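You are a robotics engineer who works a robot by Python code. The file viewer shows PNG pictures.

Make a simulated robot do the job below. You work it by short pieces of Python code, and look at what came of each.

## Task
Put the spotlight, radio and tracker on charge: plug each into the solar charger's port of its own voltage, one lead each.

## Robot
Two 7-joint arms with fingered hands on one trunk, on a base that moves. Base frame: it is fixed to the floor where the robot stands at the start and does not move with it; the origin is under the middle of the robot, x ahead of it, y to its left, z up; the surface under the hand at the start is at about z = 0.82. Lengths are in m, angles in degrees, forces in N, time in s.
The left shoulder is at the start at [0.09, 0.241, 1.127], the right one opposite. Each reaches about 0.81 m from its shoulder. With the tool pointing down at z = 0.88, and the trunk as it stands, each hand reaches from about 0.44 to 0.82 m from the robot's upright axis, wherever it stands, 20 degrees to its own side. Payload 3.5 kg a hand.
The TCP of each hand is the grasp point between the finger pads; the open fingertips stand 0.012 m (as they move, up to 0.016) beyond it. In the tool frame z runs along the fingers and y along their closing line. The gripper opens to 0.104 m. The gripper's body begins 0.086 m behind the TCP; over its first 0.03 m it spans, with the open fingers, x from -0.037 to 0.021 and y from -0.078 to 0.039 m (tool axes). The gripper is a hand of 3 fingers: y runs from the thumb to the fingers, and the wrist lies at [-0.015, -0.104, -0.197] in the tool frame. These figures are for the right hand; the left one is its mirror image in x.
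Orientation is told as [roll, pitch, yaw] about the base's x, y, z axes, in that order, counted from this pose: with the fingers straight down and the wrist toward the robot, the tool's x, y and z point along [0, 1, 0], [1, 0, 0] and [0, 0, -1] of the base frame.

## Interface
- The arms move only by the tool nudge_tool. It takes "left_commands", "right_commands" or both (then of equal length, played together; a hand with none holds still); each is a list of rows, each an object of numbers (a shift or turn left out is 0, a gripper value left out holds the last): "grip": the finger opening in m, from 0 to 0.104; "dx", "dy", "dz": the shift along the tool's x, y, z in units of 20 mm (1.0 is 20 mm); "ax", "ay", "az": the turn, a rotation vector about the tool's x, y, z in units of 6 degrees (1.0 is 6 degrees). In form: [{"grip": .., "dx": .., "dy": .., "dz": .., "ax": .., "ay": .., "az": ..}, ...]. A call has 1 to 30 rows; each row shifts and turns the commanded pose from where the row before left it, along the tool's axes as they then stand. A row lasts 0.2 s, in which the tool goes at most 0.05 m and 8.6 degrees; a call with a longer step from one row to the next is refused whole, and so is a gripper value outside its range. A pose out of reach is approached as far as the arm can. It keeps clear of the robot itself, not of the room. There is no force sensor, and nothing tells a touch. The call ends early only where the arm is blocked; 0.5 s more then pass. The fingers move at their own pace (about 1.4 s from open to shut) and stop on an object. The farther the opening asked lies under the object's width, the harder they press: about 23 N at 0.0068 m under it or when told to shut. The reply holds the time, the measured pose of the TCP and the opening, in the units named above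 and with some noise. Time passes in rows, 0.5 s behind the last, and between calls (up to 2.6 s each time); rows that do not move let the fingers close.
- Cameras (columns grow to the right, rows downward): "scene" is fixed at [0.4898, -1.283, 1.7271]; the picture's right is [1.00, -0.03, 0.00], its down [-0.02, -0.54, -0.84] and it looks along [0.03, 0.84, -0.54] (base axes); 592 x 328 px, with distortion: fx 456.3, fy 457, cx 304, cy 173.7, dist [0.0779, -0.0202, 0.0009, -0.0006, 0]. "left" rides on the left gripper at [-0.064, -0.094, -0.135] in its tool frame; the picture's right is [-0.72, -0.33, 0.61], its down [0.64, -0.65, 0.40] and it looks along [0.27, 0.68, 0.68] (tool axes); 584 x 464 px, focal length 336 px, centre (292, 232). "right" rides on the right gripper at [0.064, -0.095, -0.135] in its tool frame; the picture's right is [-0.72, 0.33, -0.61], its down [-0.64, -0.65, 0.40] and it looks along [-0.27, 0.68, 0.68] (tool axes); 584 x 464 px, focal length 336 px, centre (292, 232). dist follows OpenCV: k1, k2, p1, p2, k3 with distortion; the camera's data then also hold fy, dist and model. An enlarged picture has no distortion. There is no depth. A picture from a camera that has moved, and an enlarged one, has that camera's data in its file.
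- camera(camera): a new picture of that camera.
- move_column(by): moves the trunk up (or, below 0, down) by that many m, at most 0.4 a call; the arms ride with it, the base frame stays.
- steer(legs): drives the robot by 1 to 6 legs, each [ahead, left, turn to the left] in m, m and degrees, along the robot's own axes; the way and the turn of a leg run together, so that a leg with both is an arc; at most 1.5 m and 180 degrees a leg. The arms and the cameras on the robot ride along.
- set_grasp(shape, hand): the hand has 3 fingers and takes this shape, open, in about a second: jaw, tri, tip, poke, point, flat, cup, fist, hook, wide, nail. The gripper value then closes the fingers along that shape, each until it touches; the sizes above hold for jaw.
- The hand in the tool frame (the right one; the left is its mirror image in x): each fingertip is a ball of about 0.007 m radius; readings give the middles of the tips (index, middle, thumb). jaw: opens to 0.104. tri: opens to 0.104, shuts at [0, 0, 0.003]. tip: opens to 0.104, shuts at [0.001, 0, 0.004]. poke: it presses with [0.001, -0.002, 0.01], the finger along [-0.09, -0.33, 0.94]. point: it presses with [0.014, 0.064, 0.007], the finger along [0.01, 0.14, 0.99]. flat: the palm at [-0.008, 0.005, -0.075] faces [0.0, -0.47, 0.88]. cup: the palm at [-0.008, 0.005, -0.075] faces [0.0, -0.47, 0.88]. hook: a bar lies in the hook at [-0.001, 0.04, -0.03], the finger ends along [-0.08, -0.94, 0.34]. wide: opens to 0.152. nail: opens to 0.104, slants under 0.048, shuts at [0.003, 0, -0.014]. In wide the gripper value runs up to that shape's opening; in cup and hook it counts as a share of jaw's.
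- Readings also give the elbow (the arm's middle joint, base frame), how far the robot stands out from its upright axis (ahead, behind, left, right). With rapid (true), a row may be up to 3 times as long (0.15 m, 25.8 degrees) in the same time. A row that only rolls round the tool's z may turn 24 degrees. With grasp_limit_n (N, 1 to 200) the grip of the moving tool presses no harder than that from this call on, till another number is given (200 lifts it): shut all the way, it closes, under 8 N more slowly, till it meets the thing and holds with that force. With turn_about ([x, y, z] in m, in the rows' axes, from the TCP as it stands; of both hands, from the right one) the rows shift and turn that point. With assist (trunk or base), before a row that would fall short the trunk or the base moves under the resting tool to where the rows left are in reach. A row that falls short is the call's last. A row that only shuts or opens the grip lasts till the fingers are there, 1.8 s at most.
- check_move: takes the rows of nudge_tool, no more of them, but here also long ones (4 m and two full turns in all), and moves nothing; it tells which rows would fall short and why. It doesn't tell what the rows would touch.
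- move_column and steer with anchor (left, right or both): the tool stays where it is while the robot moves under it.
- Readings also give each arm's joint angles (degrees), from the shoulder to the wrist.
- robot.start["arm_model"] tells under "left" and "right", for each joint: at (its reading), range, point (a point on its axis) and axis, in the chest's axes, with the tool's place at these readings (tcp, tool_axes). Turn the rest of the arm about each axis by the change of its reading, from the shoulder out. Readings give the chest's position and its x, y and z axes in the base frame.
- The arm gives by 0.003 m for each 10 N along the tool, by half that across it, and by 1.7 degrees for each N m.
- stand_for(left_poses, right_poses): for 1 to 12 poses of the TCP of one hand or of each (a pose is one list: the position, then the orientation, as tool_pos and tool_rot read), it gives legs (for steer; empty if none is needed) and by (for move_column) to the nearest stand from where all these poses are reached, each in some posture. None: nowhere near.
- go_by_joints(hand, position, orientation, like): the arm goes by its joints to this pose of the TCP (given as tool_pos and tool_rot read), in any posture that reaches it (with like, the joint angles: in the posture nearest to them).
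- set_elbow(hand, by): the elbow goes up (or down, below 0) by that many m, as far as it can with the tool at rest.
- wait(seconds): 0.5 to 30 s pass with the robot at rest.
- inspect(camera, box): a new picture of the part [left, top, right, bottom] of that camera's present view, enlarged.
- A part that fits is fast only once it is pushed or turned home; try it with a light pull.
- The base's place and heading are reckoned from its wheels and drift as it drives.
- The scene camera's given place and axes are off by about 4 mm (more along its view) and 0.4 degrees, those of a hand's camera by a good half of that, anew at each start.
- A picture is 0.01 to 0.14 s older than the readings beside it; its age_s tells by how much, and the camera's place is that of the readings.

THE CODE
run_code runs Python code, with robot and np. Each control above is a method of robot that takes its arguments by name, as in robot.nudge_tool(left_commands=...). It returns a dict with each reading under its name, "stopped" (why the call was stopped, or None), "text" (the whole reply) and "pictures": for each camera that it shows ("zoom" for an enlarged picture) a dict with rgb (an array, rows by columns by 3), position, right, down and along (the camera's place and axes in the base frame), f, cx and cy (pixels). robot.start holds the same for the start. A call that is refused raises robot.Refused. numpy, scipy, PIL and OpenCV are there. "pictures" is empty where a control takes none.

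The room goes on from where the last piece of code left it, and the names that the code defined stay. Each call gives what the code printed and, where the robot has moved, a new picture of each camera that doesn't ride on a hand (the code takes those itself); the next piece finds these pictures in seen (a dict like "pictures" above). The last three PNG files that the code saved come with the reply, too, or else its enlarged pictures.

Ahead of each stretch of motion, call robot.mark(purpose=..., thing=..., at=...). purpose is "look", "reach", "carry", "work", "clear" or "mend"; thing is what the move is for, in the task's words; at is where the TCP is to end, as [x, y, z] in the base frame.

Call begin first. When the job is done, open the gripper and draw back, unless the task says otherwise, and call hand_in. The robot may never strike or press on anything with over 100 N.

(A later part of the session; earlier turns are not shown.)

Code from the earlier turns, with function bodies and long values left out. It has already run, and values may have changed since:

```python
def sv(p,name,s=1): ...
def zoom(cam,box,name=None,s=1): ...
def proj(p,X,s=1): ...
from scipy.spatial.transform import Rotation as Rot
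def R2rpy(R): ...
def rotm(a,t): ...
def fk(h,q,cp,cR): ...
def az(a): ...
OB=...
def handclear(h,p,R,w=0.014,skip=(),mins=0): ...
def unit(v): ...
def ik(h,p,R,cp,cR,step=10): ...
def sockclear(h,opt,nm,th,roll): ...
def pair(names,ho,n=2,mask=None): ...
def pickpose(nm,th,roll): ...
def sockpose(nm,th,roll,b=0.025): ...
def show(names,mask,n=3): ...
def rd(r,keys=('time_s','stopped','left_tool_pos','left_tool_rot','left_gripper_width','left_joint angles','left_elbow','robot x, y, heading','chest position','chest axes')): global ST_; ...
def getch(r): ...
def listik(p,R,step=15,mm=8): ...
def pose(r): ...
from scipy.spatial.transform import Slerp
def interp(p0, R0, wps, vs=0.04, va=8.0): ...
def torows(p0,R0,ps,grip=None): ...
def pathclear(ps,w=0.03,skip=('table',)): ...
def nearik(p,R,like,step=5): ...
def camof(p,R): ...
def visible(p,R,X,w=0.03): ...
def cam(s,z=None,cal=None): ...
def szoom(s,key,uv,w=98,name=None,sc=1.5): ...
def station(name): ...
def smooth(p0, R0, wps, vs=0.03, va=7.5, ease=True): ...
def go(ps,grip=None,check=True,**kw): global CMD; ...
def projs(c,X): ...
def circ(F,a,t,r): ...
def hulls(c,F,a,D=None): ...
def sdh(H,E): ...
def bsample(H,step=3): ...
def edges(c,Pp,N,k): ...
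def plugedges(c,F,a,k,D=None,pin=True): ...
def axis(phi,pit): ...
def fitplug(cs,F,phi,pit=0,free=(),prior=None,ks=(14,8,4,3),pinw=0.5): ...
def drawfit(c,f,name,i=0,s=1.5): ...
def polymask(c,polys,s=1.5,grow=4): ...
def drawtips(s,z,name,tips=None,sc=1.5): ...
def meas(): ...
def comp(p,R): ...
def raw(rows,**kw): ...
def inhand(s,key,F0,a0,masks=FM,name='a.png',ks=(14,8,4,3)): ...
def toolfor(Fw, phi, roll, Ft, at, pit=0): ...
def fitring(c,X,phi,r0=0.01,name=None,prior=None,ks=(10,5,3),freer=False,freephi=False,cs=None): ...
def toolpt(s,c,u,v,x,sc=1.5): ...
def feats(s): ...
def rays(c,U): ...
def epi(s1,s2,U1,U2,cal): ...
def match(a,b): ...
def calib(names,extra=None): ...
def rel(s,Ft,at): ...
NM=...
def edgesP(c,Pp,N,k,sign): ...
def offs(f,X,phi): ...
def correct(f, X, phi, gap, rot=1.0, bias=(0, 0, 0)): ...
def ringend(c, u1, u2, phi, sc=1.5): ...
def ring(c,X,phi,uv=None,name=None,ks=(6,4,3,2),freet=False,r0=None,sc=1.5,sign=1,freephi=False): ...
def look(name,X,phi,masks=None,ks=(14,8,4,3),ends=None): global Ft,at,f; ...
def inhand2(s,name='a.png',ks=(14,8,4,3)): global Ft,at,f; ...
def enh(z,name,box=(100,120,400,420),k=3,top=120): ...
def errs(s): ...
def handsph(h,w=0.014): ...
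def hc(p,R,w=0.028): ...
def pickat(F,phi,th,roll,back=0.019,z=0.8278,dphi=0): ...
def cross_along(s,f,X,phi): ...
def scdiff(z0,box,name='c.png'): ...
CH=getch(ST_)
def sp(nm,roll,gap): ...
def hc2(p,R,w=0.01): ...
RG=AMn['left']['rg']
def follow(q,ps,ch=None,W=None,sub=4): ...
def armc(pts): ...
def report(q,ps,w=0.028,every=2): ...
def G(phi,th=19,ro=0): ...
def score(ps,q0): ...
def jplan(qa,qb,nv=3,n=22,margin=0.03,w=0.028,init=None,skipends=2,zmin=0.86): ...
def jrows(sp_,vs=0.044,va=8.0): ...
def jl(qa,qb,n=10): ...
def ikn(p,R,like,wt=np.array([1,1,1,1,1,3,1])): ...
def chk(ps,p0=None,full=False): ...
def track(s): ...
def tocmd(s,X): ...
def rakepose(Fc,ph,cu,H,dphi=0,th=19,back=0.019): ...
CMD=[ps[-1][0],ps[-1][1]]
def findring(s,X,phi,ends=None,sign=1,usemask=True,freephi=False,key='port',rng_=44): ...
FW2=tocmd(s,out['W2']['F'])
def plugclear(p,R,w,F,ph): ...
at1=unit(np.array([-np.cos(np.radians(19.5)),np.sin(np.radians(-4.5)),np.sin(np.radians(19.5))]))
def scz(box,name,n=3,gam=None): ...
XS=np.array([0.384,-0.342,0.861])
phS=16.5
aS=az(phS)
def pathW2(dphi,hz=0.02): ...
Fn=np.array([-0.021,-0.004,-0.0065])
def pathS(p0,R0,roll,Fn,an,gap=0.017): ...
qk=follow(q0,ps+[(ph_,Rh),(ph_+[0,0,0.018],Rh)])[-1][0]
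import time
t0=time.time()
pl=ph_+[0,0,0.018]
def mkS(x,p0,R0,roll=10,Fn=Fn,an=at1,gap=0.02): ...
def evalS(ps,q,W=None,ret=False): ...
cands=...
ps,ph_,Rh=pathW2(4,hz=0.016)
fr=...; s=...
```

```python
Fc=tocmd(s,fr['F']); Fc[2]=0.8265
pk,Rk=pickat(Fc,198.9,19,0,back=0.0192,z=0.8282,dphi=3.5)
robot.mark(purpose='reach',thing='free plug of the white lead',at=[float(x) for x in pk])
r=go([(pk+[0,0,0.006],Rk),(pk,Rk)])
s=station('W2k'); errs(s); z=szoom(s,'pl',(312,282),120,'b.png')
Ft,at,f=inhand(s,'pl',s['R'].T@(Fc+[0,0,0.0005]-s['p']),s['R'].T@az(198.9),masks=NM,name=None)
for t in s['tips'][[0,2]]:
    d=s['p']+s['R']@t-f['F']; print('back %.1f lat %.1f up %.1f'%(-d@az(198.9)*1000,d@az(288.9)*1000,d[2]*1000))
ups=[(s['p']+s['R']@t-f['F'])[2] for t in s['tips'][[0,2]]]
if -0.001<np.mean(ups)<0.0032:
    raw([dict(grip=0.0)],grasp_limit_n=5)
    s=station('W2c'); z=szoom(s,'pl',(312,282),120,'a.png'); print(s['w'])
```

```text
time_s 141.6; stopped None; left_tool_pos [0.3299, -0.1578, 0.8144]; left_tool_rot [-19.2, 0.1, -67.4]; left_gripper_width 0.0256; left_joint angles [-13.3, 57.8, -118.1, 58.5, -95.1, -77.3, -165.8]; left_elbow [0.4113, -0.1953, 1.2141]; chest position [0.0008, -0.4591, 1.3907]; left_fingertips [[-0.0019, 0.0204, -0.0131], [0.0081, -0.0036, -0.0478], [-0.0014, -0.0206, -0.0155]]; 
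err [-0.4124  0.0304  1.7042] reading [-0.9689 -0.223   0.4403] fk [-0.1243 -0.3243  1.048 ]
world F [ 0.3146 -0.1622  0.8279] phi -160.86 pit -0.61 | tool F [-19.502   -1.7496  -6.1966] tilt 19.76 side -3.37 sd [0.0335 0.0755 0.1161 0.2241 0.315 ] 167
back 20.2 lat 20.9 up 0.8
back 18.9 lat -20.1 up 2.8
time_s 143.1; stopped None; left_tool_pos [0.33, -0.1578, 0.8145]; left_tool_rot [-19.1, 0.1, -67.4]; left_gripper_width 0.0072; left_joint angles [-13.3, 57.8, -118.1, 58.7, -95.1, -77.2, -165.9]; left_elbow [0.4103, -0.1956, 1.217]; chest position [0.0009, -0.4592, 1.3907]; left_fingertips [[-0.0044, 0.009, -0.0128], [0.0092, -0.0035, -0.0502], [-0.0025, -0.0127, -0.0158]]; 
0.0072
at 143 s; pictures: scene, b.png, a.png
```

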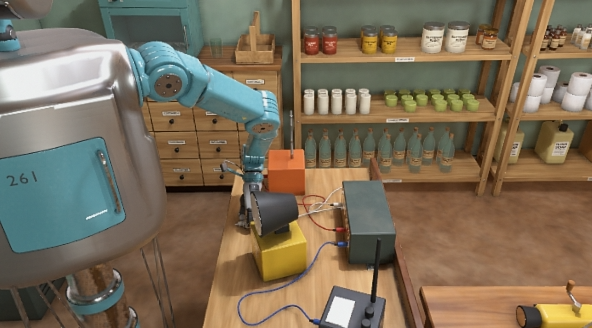

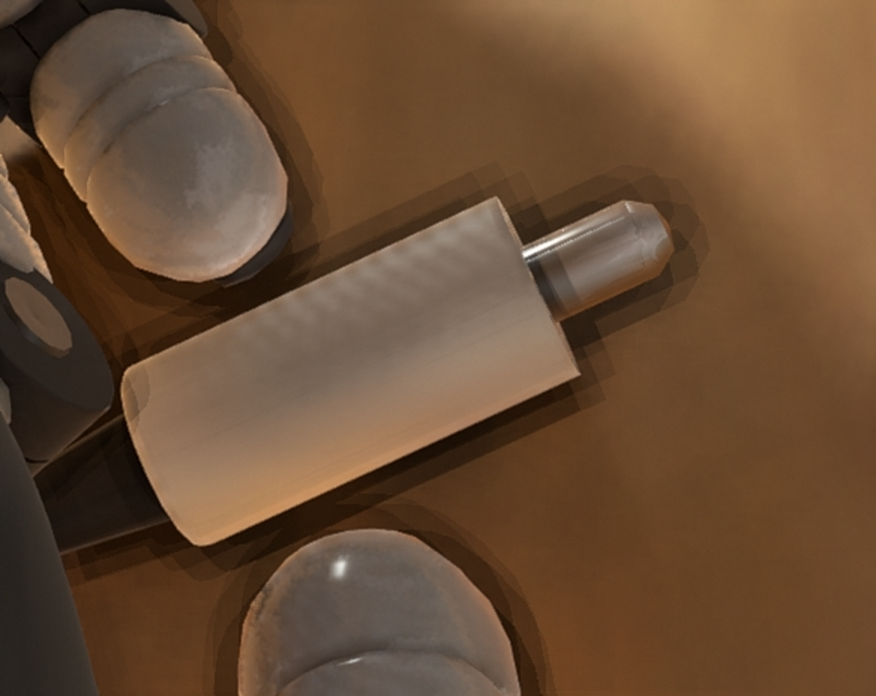

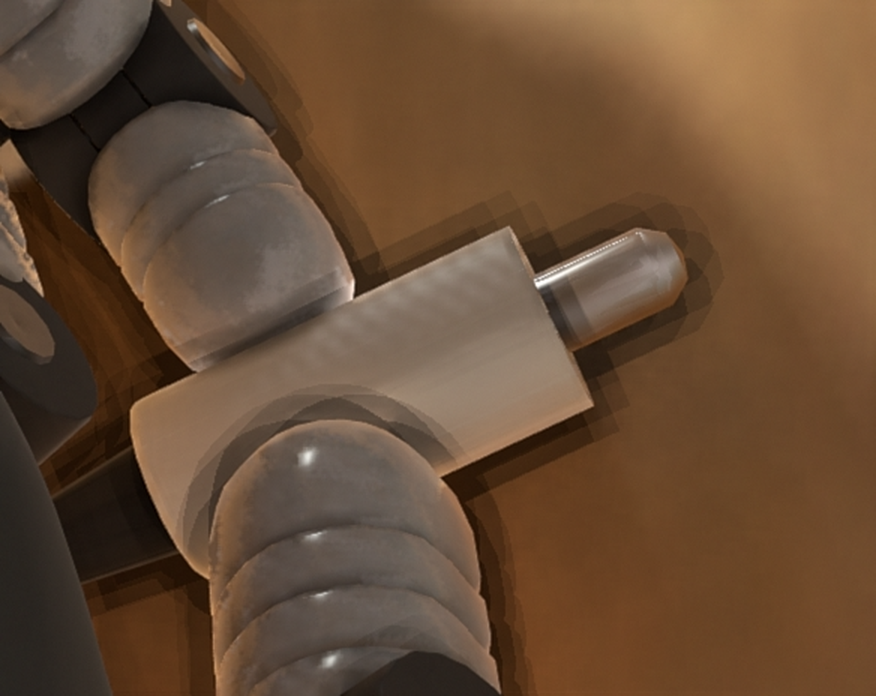

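```python
raw([dict(grip=0.0)],grasp_limit_n=10)
p0,R0=CMD[0].copy(),CMD[1].copy()
robot.mark(purpose='carry',thing='free plug of the white lead to the spotlight socket',at=[0.34,-0.35,0.85])
r=go([(p0+[0,0,0.009],R0),(p0+[0,0,0.018],rotm(np.array([0,0,1.]),np.radians(3))@R0)])
s=station('W2l'); errs(s); z=szoom(s,'pl',(312,282),120)
Ft,at,f=inhand(s,'pl',np.array([-0.0195,-0.004,-0.006]),unit(np.array([-0.945,-0.05,0.325])),masks=NM,name='a.png')
qk=np.array(ST_['left_joint angles'],float)
def mk1(x,pw,Rw):
    return smooth(*CMD,[(np.array(v[:3]),G(v[3],v[4],v[5])) for v in x]+[(pw,Rw)],0.024,8.3)
for gap,dz,roll in ((0.06,0.025,3),(0.065,0.03,-3)):
    pw,Rw=toolfor(XS-(gap+0.009)*aS+[0,0.012,dz],phS,roll,Ft,at)
    for k,x in {'upright':[[0.332,-0.172,0.862,-125,15,-8],[0.322,-0.205,0.875,-55,12,-18],[0.30,-0.275,0.878,-2,15,-8]],'plain':[[0.33,-0.17,0.86,-130,19,0],[0.32,-0.205,0.875,-55,19,-8],[0.30,-0.275,0.878,-2,19,-5]]}.items():
        ps=mk1(x,pw,Rw); print(k,gap,roll,evalS(ps,qk,ret=True),pathclear(ps,0.008),chk(ps))
    for q,mg,E,W,Sh in ik('left',pw,Rw,*CH,10):
        if q[5]<0 and -147<q[2]<-20 and q[0]<90 and q[4]>-30 and q[1]<90: print('   ',np.round(q),round(mg),E.round(3),round(armc(fk('left',q,*CH)[2])[0],3))
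```

```text
time_s 143.8; stopped None; left_tool_pos [0.3298, -0.1578, 0.8147]; left_tool_rot [-19.2, 0.1, -67.4]; left_gripper_width 0.0056; left_joint angles [-13.3, 57.9, -118.1, 58.7, -95.1, -77.2, -166.0]; left_elbow [0.4103, -0.1956, 1.217]; chest position [0.0009, -0.4592, 1.3907]; left_fingertips [[-0.003, 0.0086, -0.0129], [0.0098, -0.0031, -0.0573], [-0.0025, -0.0127, -0.0158]]; 
time_s 144.6; stopped None; left_tool_pos [0.3334, -0.1568, 0.8333]; left_tool_rot [-19.0, 0.2, -64.9]; left_gripper_width 0.0058; left_joint angles [-13.6, 61.4, -117.6, 65.1, -94.2, -78.0, -167.9]; left_elbow [0.4185, -0.1947, 1.2327]; chest position [0.0008, -0.4591, 1.3907]; left_fingertips [[-0.003, 0.0086, -0.0129], [0.0085, -0.0029, -0.0578], [-0.0025, -0.0127, -0.0158]]; 
err [-0.2997  1.7282  0.6681] reading [2.5311 0.777  1.3403] fk [0.2486 0.2877 1.2119]
world F [ 0.3141 -0.159   0.8442] phi -157.08 pit -1.31 | tool F [-19.0763  -4.1617  -5.6507] tilt 20.24 side -2.24 sd [0.0363 0.0597 0.1002 0.216  0.3148] 172
upright 0.06 3 (np.float64(30.70398259301638), 26, 0.04667675067061752, 0.037855186174319856, 0.030912301331701073, array([51., 71., 30., 17., 73.,  8.,  3.]), array([   4.,   48.,  -68.,  114.,   44., -107., -116.])) (0.0461, 'lamp', 35, 'row', 21, 26) OK
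plain 0.06 3 (np.float64(34.17822760141926), 25, 0.053716472401157705, 0.041594726124070815, 0.03170596095807507, array([44., 68., 31., 20., 73.,  3.,  4.]), array([  -4.,   45.,  -57.,  114.,   38., -112., -121.])) (0.0537, 'lamp', 35, 'row', 22, 25) OK
    [  -9.   43.  -52.  114.   35. -114. -125.] 1 [ 0.378 -0.253  1.153] 0.034
    [   1.   47.  -64.  114.   42. -109. -117.] 6 [ 0.407 -0.277  1.164] 0.031
    [  13.   49.  -79.  114.   49. -103. -111.] 12 [ 0.432 -0.305  1.177] 0.035
    [  25.   50.  -94.  114.   55.  -96. -106.] 19 [ 0.45  -0.338  1.191] 0.046
    [  37.   48. -109.  114.   60.  -88. -101.] 27 [ 0.463 -0.372  1.204] 0.061
    [  48.   45. -123.  114.   65.  -81.  -97.] 24 [ 0.469 -0.409  1.218] 0.076
    [  56.   40. -135.  114.   69.  -73.  -94.] 12 [ 0.468 -0.446  1.231] 0.092
    [  63.   33. -144.  114.   73.  -65.  -91.] 3 [ 0.46  -0.483  1.243] 0.107
upright 0.065 -3 (np.float64(22.605757625571197), 26, 0.04608122122278946, 0.03793559184804044, 0.03874667131059312, array([51., 73., 30., 17., 73., 10.,  3.]), array([   2.,   50.,  -69.,  119.,   39., -105., -112.])) (0.0461, 'lamp', 35, 'row', 20, 26) OK
plain 0.065 -3 (np.float64(25.23356394576956), 25, 0.05567182231746899, 0.041681505049410185, 0.04026787072187667, array([44., 70., 31., 20., 73.,  6.,  4.]), array([  -7.,   47.,  -58.,  119.,   34., -109., -118.])) (0.0557, 'lamp', 35, 'row', 22, 25) OK
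    [ -14.   43.  -49.  119.   28. -112. -124.] 3 [ 0.37  -0.235  1.158] 0.046
    [  -4.   48.  -61.  119.   36. -108. -116.] 7 [ 0.402 -0.259  1.168] 0.039
    [   8.   51.  -76.  119.   42. -102. -109.] 13 [ 0.428 -0.287  1.18 ] 0.04
    [  21.   52.  -92.  119.   47.  -96. -103.] 19 [ 0.449 -0.32   1.192] 0.048
    [  34.   50. -107.  119.   52.  -89.  -97.] 25 [ 0.464 -0.357  1.205] 0.061
    [  46.   47. -122.  119.   56.  -82.  -92.] 25 [ 0.471 -0.395  1.218] 0.074
    [  55.   42. -134.  119.   60.  -74.  -87.] 13 [ 0.472 -0.434  1.231] 0.09
    [  62.   36. -144.  119.   63.  -66.  -82.] 3 [ 0.465 -0.472  1.243] 0.105
at 145 s; pictures: scene, a.png
```

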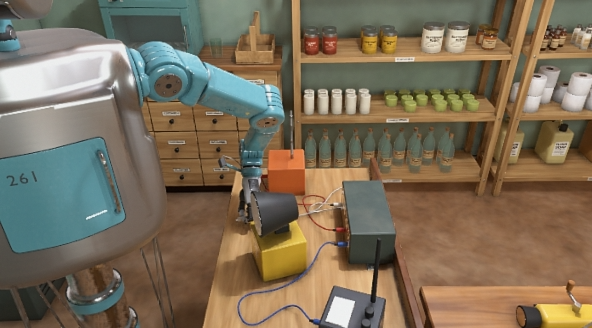

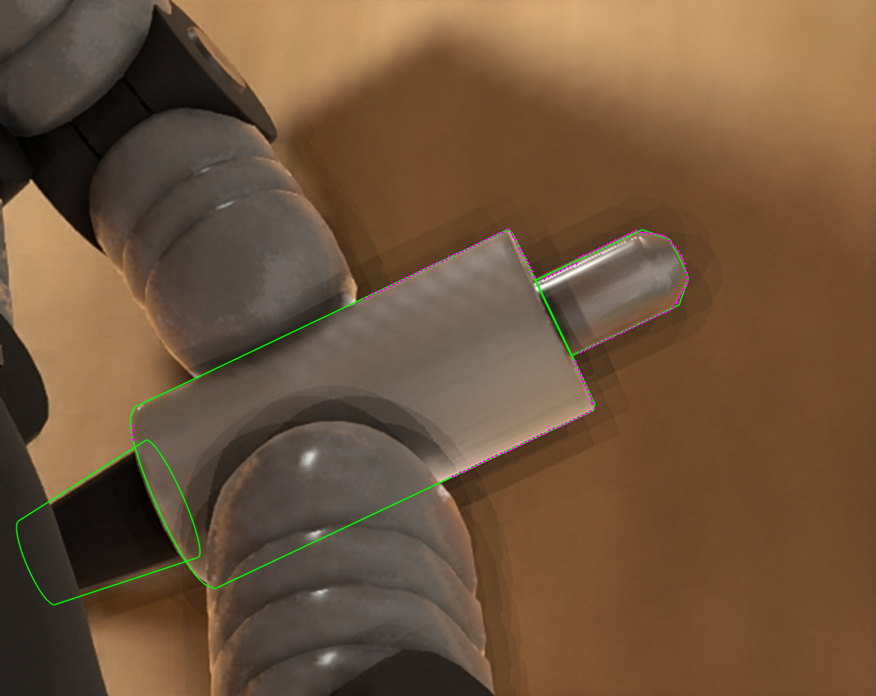

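```python
pw,Rw=toolfor(XS-(0.065+0.009)*aS+[0,0.012,0.03],phS,-3,Ft,at)
ps=mk1([[0.332,-0.172,0.862,-125,15,-8],[0.322,-0.205,0.875,-55,12,-18],[0.30,-0.275,0.878,-2,15,-8]],pw,Rw)
robot.mark(purpose='carry',thing='free plug of the white lead to the spotlight socket',at=[float(x) for x in pw])
r=go(ps,grip=0.0,grasp_limit_n=20)
s=station('Sa'); errs(s); sv(s['full'],'b.png',1.5); z=szoom(s,'pl',(312,282),120)
Ft,at,f=inhand(s,'pl',Ft,at,masks=NM,name='a.png')
CH=getch(ST_); print(armc(fk('left',s['q'],*CH)[2]))
z=zoom('scene',[190,110,390,290],'c.png',2)
```

```text
time_s 150.1; stopped None; left_tool_pos [0.2965, -0.3517, 0.8799]; left_tool_rot [-20.0, 2.8, 108.9]; left_gripper_width 0.0051; left_joint angles [3.7, 50.5, -70.9, 119.7, 40.2, -103.9, -111.1]; left_elbow [0.4221, -0.2765, 1.1776]; chest position [0.0016, -0.4589, 1.3892]; left_fingertips [[-0.0036, 0.0086, -0.0133], [0.0098, -0.0031, -0.0594], [-0.0026, -0.0124, -0.0148]]; 
err [0.6916 1.7636 1.0349] reading [-0.2903  1.1002  0.97  ] fk [0.5262 1.3039 0.8414]
world F [ 0.3131 -0.3472  0.8921] phi 21.18 pit 2.41 | tool F [-19.1828  -1.9283  -5.818 ] tilt 17.52 side 2.39 sd [0.0736 0.0824 0.1528 0.4965 0.8022] 152
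(0.039114287705854414, 'lamp', 3)
at 150 s; pictures: scene, b.png, a.png, c.png
```

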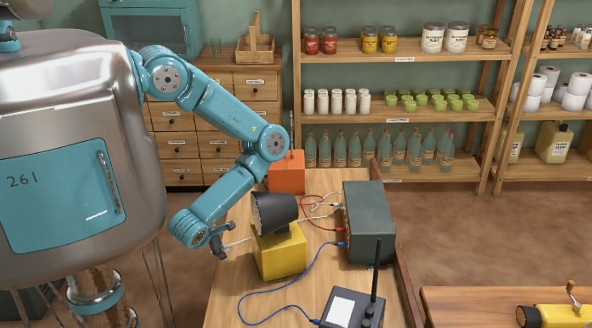

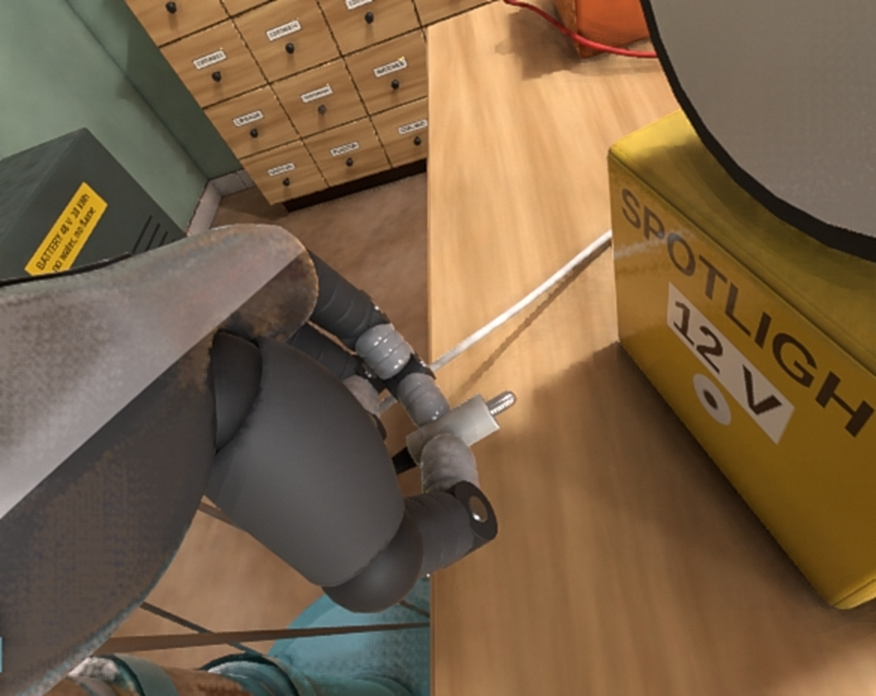

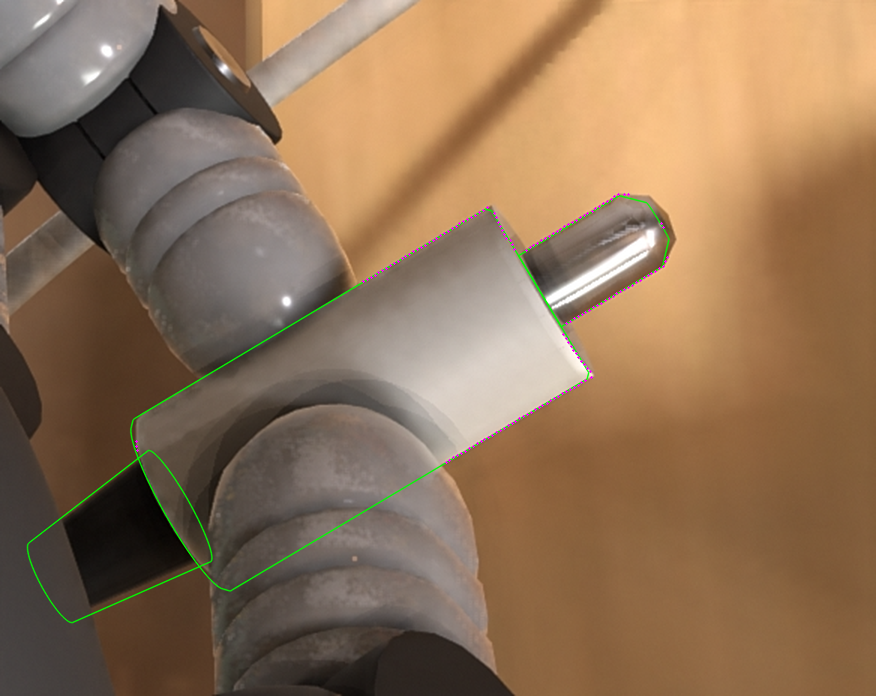

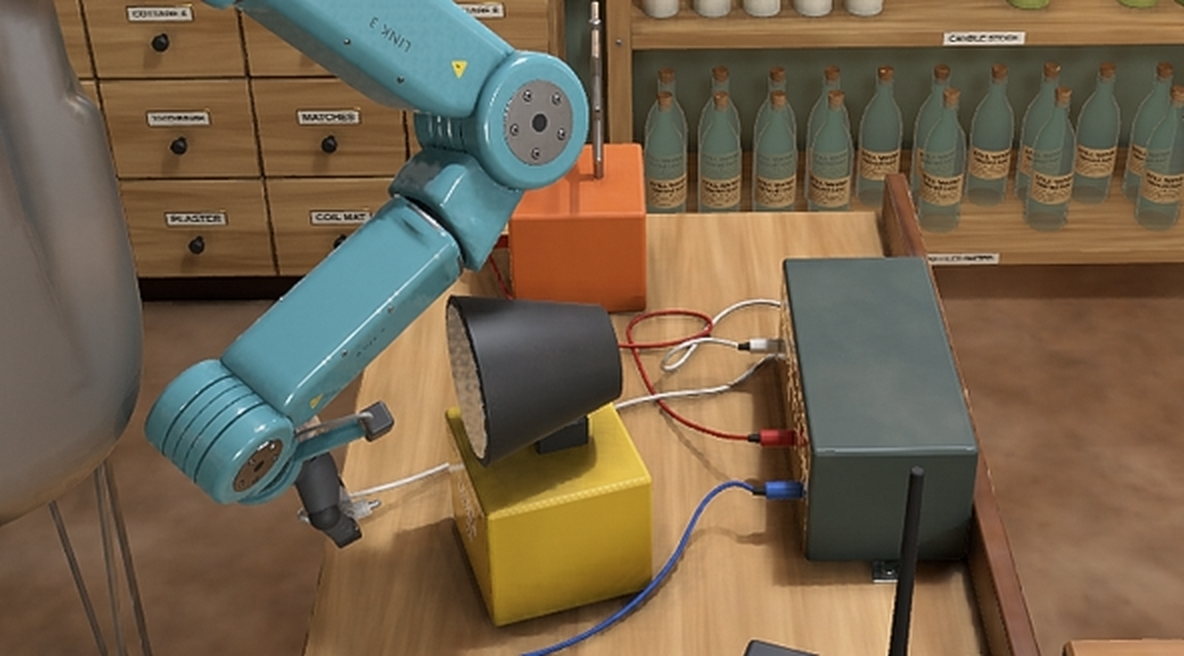

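```python
z=szoom(s,'port',proj(cam(s),XS),110,'b.png'); X=findring(s,XS,phS,freephi=True); XSa=X.copy()
robot.mark(purpose='carry',thing='free plug of the white lead to the spotlight socket',at=[float(x) for x in CMD[0]])
r=robot.set_elbow(hand='left',by=0.042); rd(r)
s=station('Sb'); errs(s); CH=getch(ST_); print(armc(fk('left',s['q'],*CH)[2]))
z=szoom(s,'pl',(312,282),120); Ft,at,f=inhand(s,'pl',Ft,at,masks=NM,name='a.png')
z=szoom(s,'port',proj(cam(s),XS),110,'b.png'); X=findring(s,XS,phS,freephi=True)
sv(s['full'],'c.png',1.5)
```

```text
ring (array([ 0.3851, -0.3419,  0.8615]), 16.59, 0.1, 0.319, 359)
tip gap 61.5 left 16.2 up 31.0 | dphi 4.6 pit 2.4
cross 26.7 toward camera 22.5
time_s 151.7; stopped None; left_tool_pos [0.2961, -0.3515, 0.8794]; left_tool_rot [-20.1, 3.0, 108.7]; left_gripper_width 0.0048; left_joint angles [40.6, 49.1, -115.5, 119.8, 54.4, -85.1, -93.9]; left_elbow [0.4684, -0.3781, 1.2123]; robot x, y, heading [-0.0035, -0.4511, -61.8]; chest position [0.0008, -0.4595, 1.3883]; chest axes [[0.4707, -0.8819, -0.0274], [0.8822, 0.4708, -0.0001], [0.013, -0.0241, 0.9996]]; 
err [-0.4598  1.6266  0.625 ] reading [-0.6903  1.3002  0.47  ] fk [-0.8326  0.4714 -0.1559]
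(0.06760489664125258, 'lamp', 4)
world F [ 0.3119 -0.3478  0.8919] phi 20.98 pit 2.26 | tool F [-19.1034  -2.3136  -6.1015] tilt 17.58 side 2.41 sd [0.1182 0.0843 0.1781 0.7809 1.2997] 147
ring (array([ 0.3843, -0.3423,  0.8616]), 16.53, 0.1, 0.346, 360)
tip gap 61.9 left 16.1 up 30.7 | dphi 4.5 pit 2.3
cross 26.5 toward camera 22.3
at 152 s; pictures: scene, a.png, b.png, c.png
```

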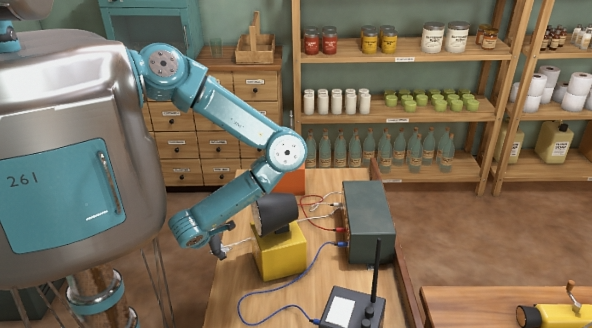

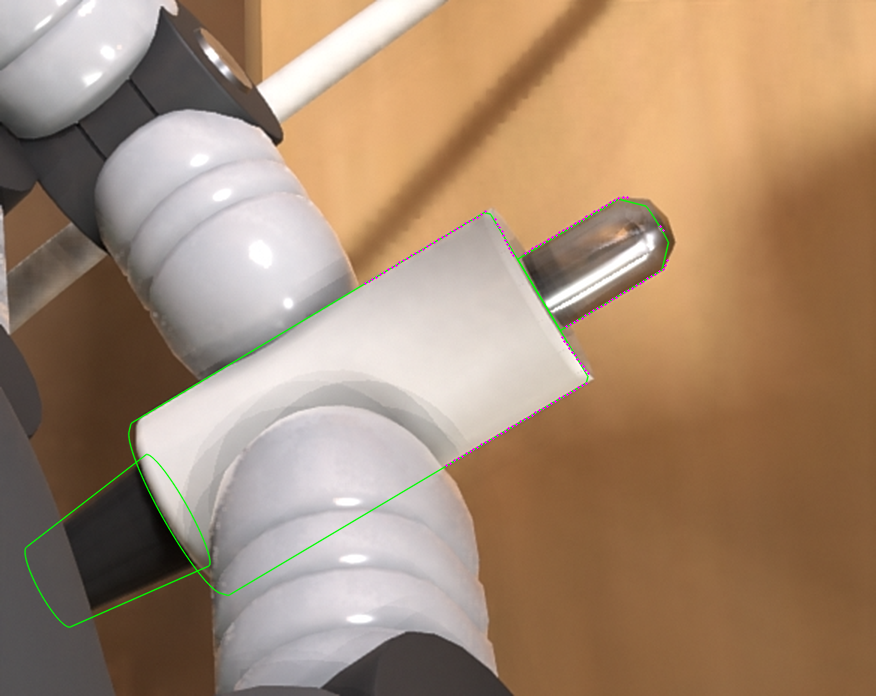

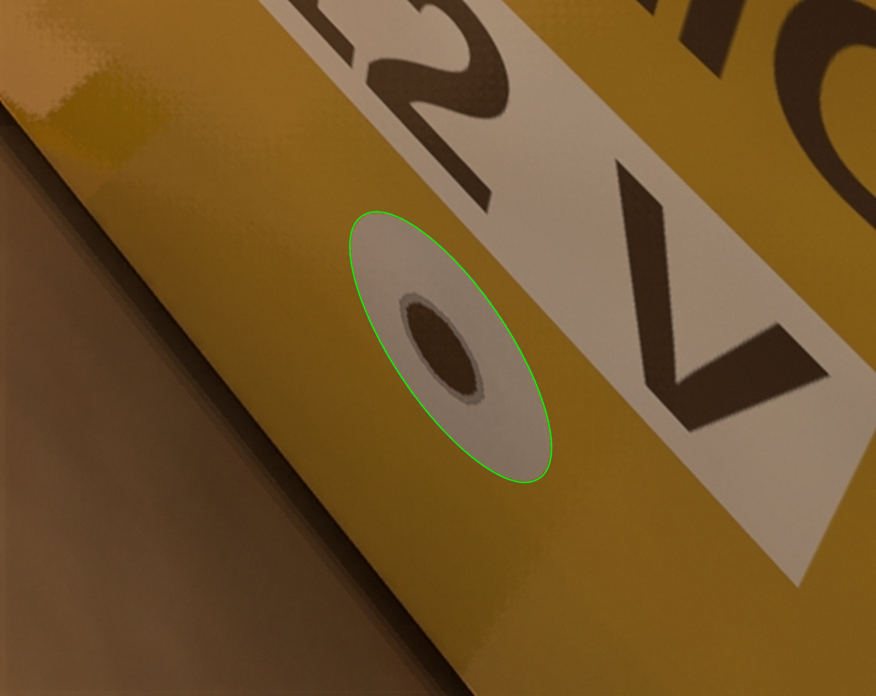

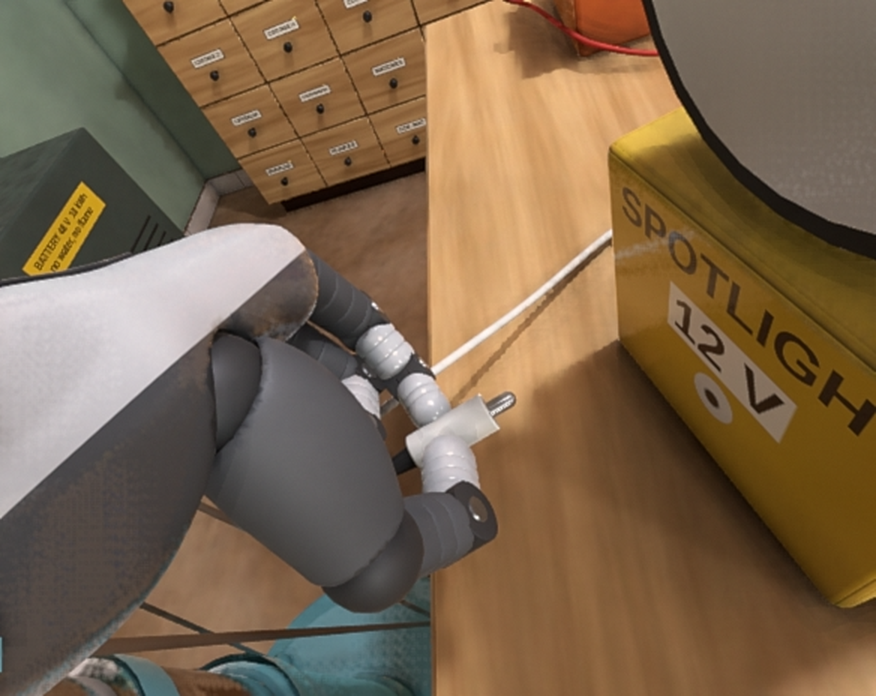

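```python
XSm=X.copy()
sv(s['z']['pl'],'b.png',1.5)
NM2=[[(60,100),(270,100),(362,270),(360,292),(200,382),(140,330),(60,330)],[(212,570),(220,480),(330,402),(430,440),(490,570),(500,695),(212,695)],[(0,330),(135,330),(120,410),(60,520),(90,640),(0,695)]]
for tl,sd_ in ((12,-1),(8,-4)):
    a0_=unit(np.array([-np.cos(np.radians(tl)),np.sin(np.radians(sd_)),np.sin(np.radians(tl))]))
    F_,a_,f_=inhand(s,'pl',np.array([-0.0195,-0.0025,-0.0065]),a0_,masks=NM2,name='a.png',ks=(6,4,3,2))
    print(f_['med'])
```

```text
world F [ 0.3124 -0.3478  0.8923] phi 19.25 pit 5.06 | tool F [-19.6267  -2.5465  -6.3296] tilt 14.86 side 0.54 sd [0.0261 0.0629 0.1043 0.2068 0.3172] 177
0.04069152953175603
world F [ 0.3124 -0.3479  0.8923] phi 19.29 pit 5.01 | tool F [-19.6357  -2.5535  -6.3379] tilt 14.91 side 0.58 sd [0.0265 0.0647 0.1068 0.2136 0.3278] 177
0.022258589648629368
at 152 s; pictures: b.png, a.png
```

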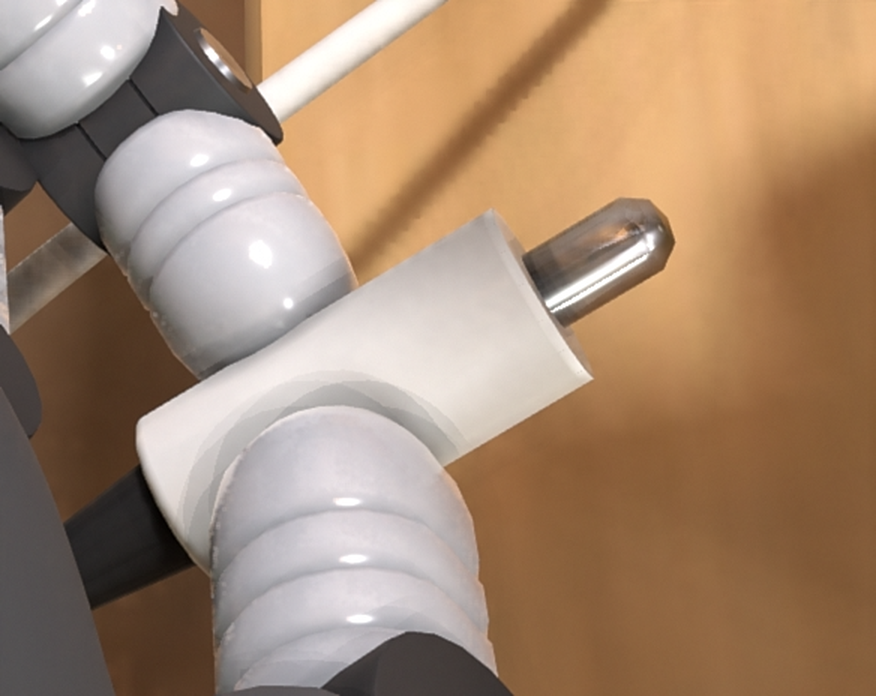

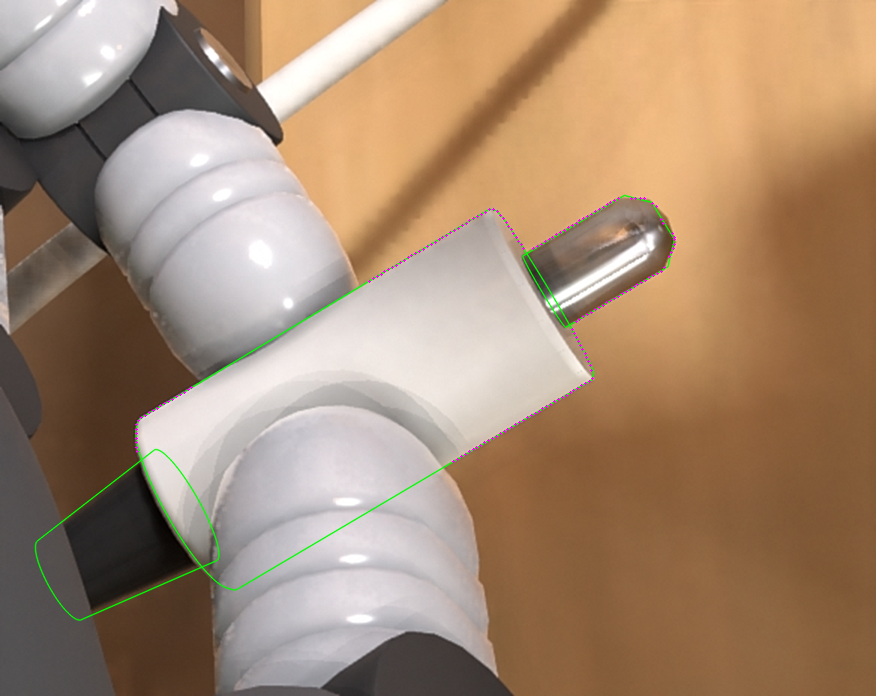

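```python
Ft,at,f=F_,a_,f_
XSc=tocmd(s,XSm); print(XSc)
for roll in (5,10,14,18,22):
    pe,Re=toolfor(XSc-(0.012+0.009)*aS,phS,roll,Ft,at); pf,_=toolfor(XSc+0.004*aS,phS,roll,Ft,at)
    ps=smooth(*CMD,[(pe-0.025*aS+[0,0,0.007],Slerp([0,1],Rot.from_matrix([CMD[1],Re]))(0.8).as_matrix()),(pe,Re)],0.014,5)
    ps2=ps+interp(pe,Re,[(pf,Re,0.008)]); o=follow(s['q'],ps2)
    sp_=handsph('left',0.008); dl=OB['lamp'](sp_[:,:3]@Re.T+pf)-sp_[:,3]
    print(roll,len(ps),chk(ps2),pathclear(ps,0.008),hc2(pf,Re,0.008),'lamp',dl.min().round(3),dl.argmin(),'table',(sp_[:,:3]@Re.T+pf)[2,2]-0.0095-0.82,np.round(o[-1][0]),round(min(armc(a[2])[0] for a in o),3))
```

```text
[ 0.3841 -0.3428  0.8612]
5 5 OK (0.0306, 'spot', 10, 'row', 4, 5) (0.007548716022477789, 'spot', 3) lamp 0.017 15 table 0.038871257873896226 [  44.   55. -115.  106.   65.  -78. -121.] 0.043
10 5 OK (0.0306, 'spot', 10, 'row', 4, 5) (0.007575361562895214, 'spot', 3) lamp 0.016 15 table 0.03605626300057341 [  44.   53. -115.  102.   70.  -81. -125.] 0.045
14 5 OK (0.0306, 'spot', 10, 'row', 4, 5) (0.007598600329117295, 'spot', 3) lamp 0.016 15 table 0.033779598220282314 [  44.   51. -114.   98.   74.  -84. -128.] 0.047
18 6 OK (0.0306, 'spot', 10, 'row', 5, 6) (0.007623425740309881, 'spot', 3) lamp 0.016 14 table 0.03149301514917713 [  44.   49. -114.   94.   77.  -87. -131.] 0.05
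22 6 OK (0.0306, 'spot', 10, 'row', 5, 6) (0.007649716849564872, 'spot', 3) lamp 0.015 14 table 0.029207653790133792 [  43.   46. -113.   90.   81.  -89. -133.] 0.053
at 152 s; pictures: scene
```

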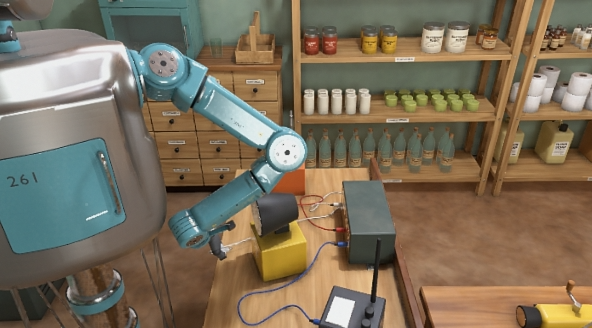

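```python
roll=10
pe,Re=toolfor(XSc-(0.010+0.009)*aS,phS,roll,Ft,at)
ps=smooth(*CMD,[(pe-0.025*aS+[0,0,0.007],Slerp([0,1],Rot.from_matrix([CMD[1],Re]))(0.8).as_matrix()),(pe,Re)],0.012,5)
robot.mark(purpose='carry',thing='free plug of the white lead to the spotlight socket',at=[float(x) for x in pe])
r=go(ps)
s,X=look('Sc',XSm,phS,masks=NM2,ks=(8,5,4,3,2)); errs(s)
us=proj(seen['scene'],XSc); zs1=zoom('scene',[230,180,320,290]); zoom('scene',[us[0]-26,us[1]-18,us[0]+14,us[1]+8],'c.png',1.5)
```

```text
time_s 153.4; stopped None; left_tool_pos [0.3491, -0.3483, 0.8532]; left_tool_rot [-14.9, -10.2, 105.8]; left_gripper_width 0.0039; left_joint angles [44.7, 49.8, -115.8, 103.4, 70.6, -81.8, -120.8]; left_elbow [0.4756, -0.3852, 1.2228]; chest position [0.0008, -0.4597, 1.3888]; left_fingertips [[-0.0038, 0.0082, -0.0124], [0.0098, -0.0031, -0.0594], [-0.0034, -0.0128, -0.0155]]; 
err [-0.4005  0.9791  3.8598] [ 0.1082 -0.2664 -0.2873]
world F [ 0.3656 -0.3477  0.865 ] phi 14.94 pit 1.71 | tool F [-19.569   -2.9418  -6.3838] tilt 12.89 side -0.37 sd [0.0366 0.0944 0.0988 0.3811 0.3696] 151
ring (array([ 0.3842, -0.3425,  0.863 ]), 16.5, 0.1, 0.35, 300)
tip gap 10.2 left 0.0 up 2.3 | dphi -1.6 pit 1.7
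cross 1.6 toward camera 1.7
err [-0.4005  0.9791  3.8598] reading [1.12   0.3764 2.4893] fk [-0.7582 -0.2526  2.2477]
at 153 s; pictures: scene, a.png, b.png, c.png
```

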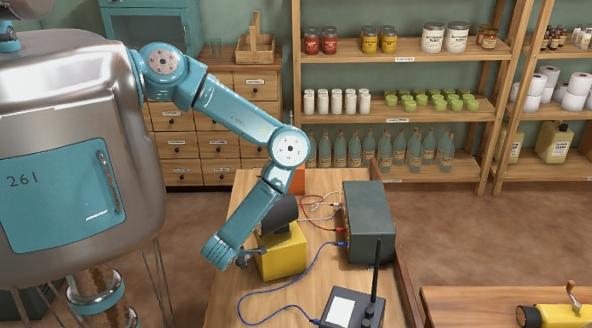

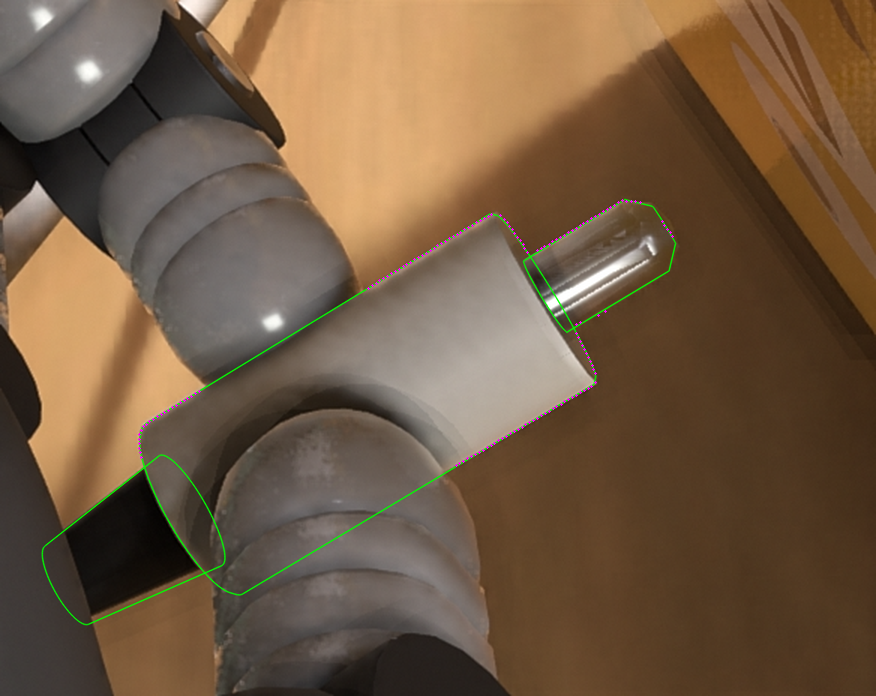

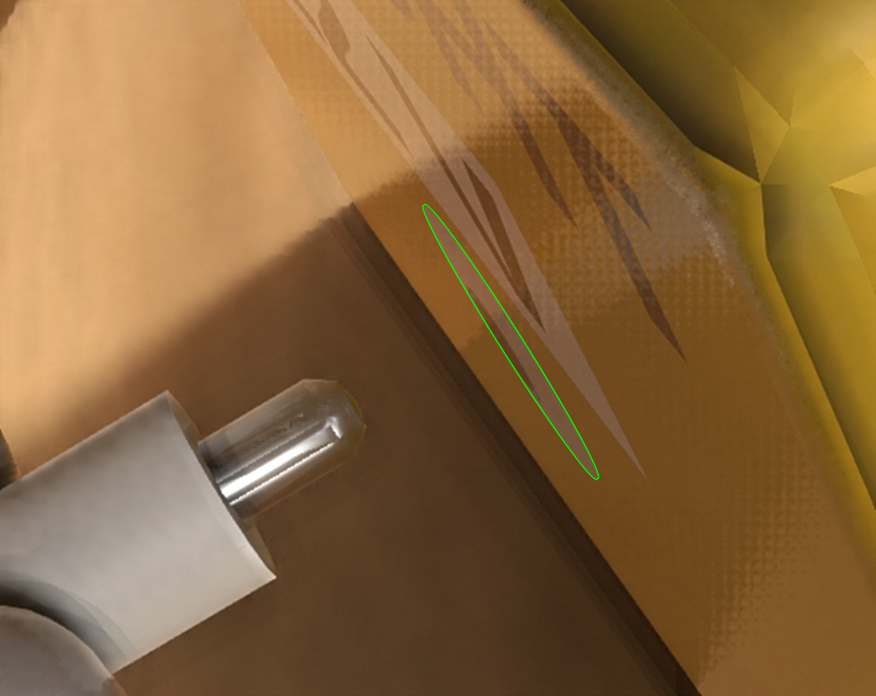

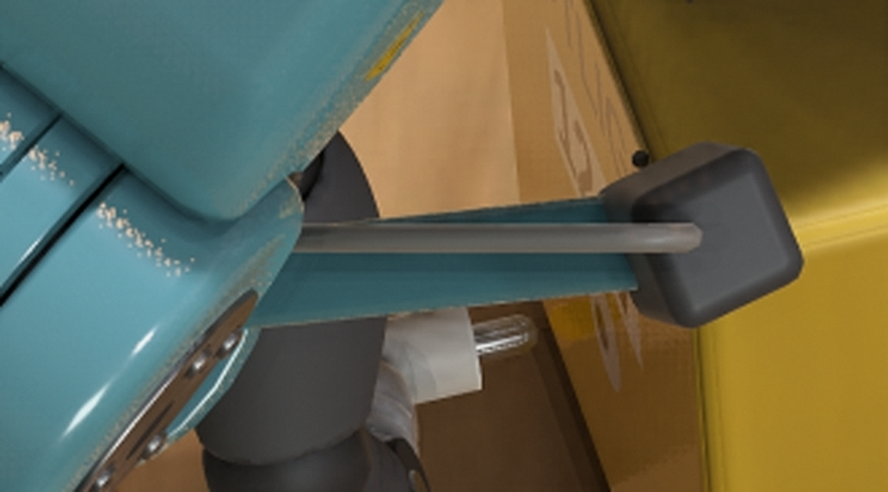

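```python
n_,v_,_,_=cross_along(s,f,X,phS); XSn=X.copy(); print(n_,v_)
pe,Re=correct(f,X,phS,0.003,1.1,bias=-0.0003*v_)
print((pe-CMD[0])*1000,R2rpy(Re))
robot.mark(purpose='carry',thing='free plug of the white lead to the spotlight socket',at=[float(x) for x in pe])
r=go([(pe-0.003*aS,Re),(pe,Re)])
s,X=look('Sd',XSn,phS,masks=NM2,ks=(8,5,4,3,2)); errs(s)
cross_along(s,f,XSc+s['p']-CMD[0]-track(s),phS)
zoom('scene',[us[0]-16,us[1]-8,us[0]+12,us[1]+8],'c.png',1.5)
```

```text
cross 1.6 toward camera 1.7
[-0.2052  0.6926  0.6915] [ 0.1964 -0.6631  0.7223]
[ 6.7731  0.9428 -1.2298] [-12.8964 -10.003  107.2992]
time_s 154.1; stopped None; left_tool_pos [0.3538, -0.347, 0.8511]; left_tool_rot [-13.0, -9.9, 107.2]; left_gripper_width 0.0039; left_joint angles [44.8, 51.8, -115.0, 102.4, 72.1, -79.8, -124.1]; left_elbow [0.483, -0.3742, 1.2299]; chest position [0.0008, -0.4598, 1.3888]; left_fingertips [[-0.0038, 0.0082, -0.0124], [0.0098, -0.0031, -0.0594], [-0.0034, -0.0128, -0.0155]]; 
err [-0.3995  0.3104  1.6932] [ 0.0525 -0.0443 -0.0628]
world F [ 0.3728 -0.3466  0.8611] phi 18.78 pit -1.63 | tool F [-19.719   -2.9051  -6.3313] tilt 14.72 side 1.23 sd [0.0481 0.1016 0.111  0.35   0.3323] 151
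ring (array([ 0.383 , -0.3461,  0.8681]), 16.5, 0.1, 0.55, 210)
tip gap 0.8 left 2.8 up -7.3 | dphi 2.3 pit -1.6
cross -3.2 toward camera -7.1
err [-0.3995  0.3104  1.6932] reading [-0.9531  0.7336  1.6191] fk [-0.6784 -0.2831  1.18  ]
cross -0.5 toward camera -0.4
at 154 s; pictures: scene, a.png, b.png, c.png
```

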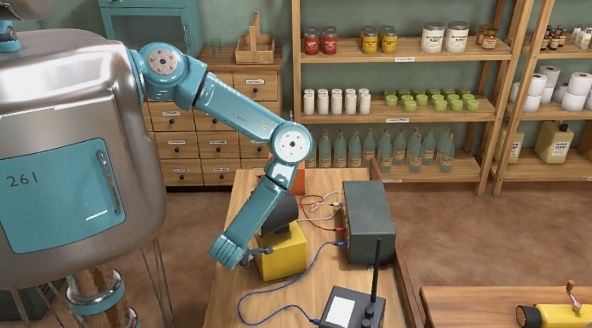

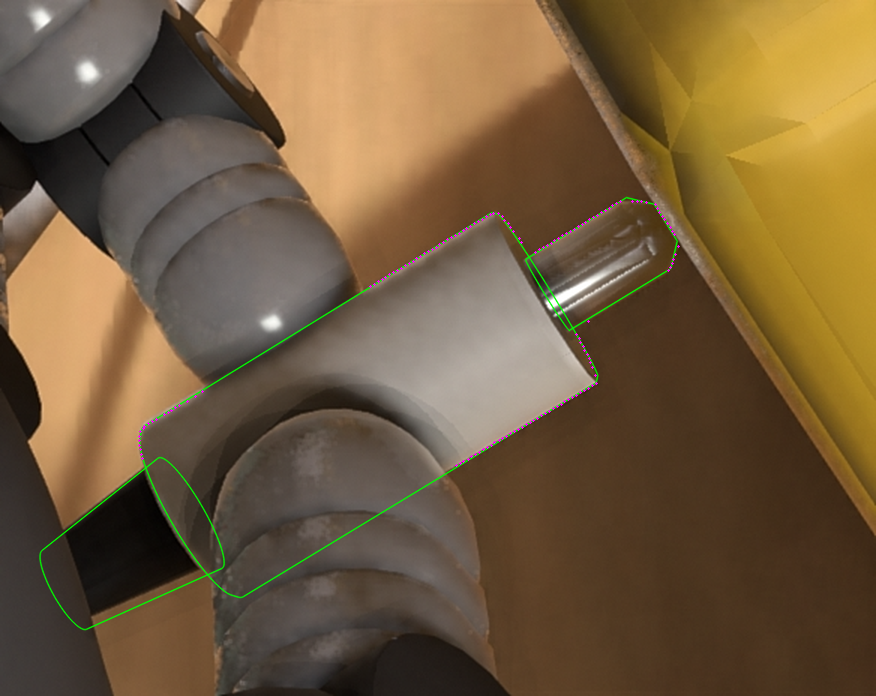

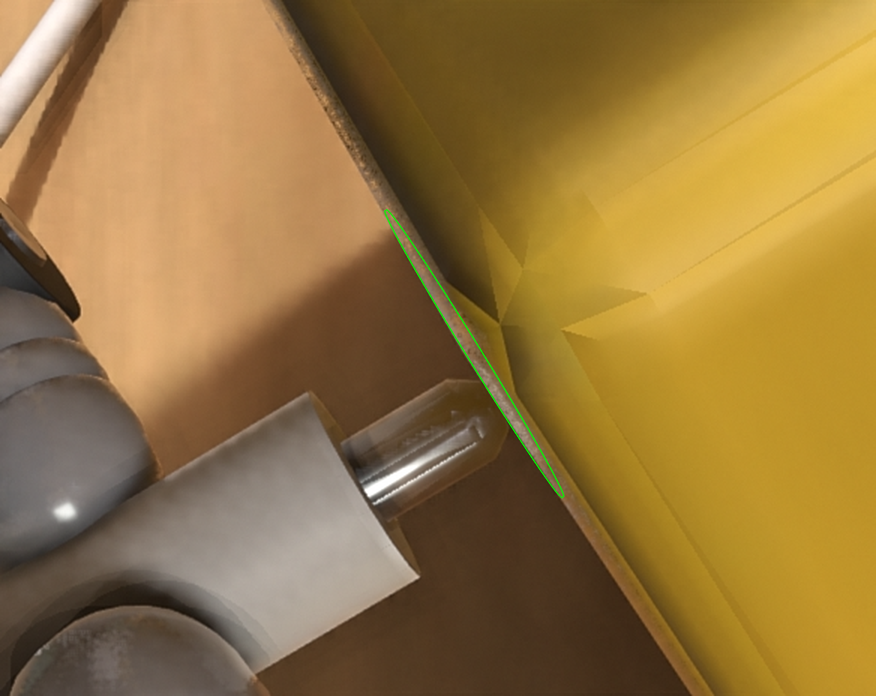

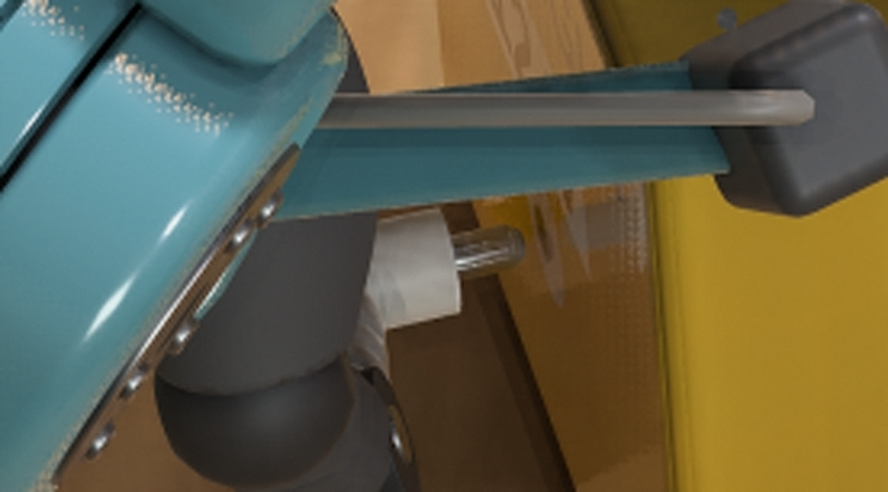

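```python
p0,R0=CMD[0].copy(),CMD[1].copy()
sh=0.0006*v_+0.0001*n_
pe=p0+0.011*aS+sh+0.0004*v_
robot.mark(purpose='work',thing='white lead plug into the spotlight socket',at=[float(x) for x in pe])
r=go([(p0+0.002*aS+sh,R0),(p0+0.0045*aS+sh,R0),(p0+0.008*aS+sh,R0),(pe,R0)],grasp_limit_n=20)
s=station('Se'); errs(s); szoom(s,'pl',(312,282),120); Ft,at,f=inhand(s,'pl',Ft,at,masks=NM2,name='a.png',ks=(14,8,5,4,3))
zoom('scene',[us[0]-16,us[1]-8,us[0]+12,us[1]+8],'b.png',1.5)
z=scdiff(zs1,[230,180,320,290])
```

```text
time_s 155.2; stopped None; left_tool_pos [0.3619, -0.3448, 0.8508]; left_tool_rot [-13.0, -9.9, 107.3]; left_gripper_width 0.0039; left_joint angles [45.0, 52.8, -115.0, 102.0, 72.2, -79.5, -125.6]; left_elbow [0.4834, -0.3741, 1.2351]; chest position [0.0005, -0.459, 1.3879]; left_fingertips [[-0.0033, 0.0079, -0.0134], [0.0098, -0.0031, -0.0594], [-0.0022, -0.0117, -0.0155]]; 
err [-3.5498  0.2019  2.1859] reading [-3.576   0.4032  0.5276] fk [-4.0043  0.4576 -0.1935]
world F [ 0.3772 -0.346   0.8636] phi 3.06 pit 13.66 | tool F [-16.6109  -3.4848  -8.4648] tilt -3.41 side -11.16 sd [0.1136 0.2171 0.2339 0.4296 0.391 ] 60
at 155 s; pictures: scene, a.png, b.png, c.png
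```

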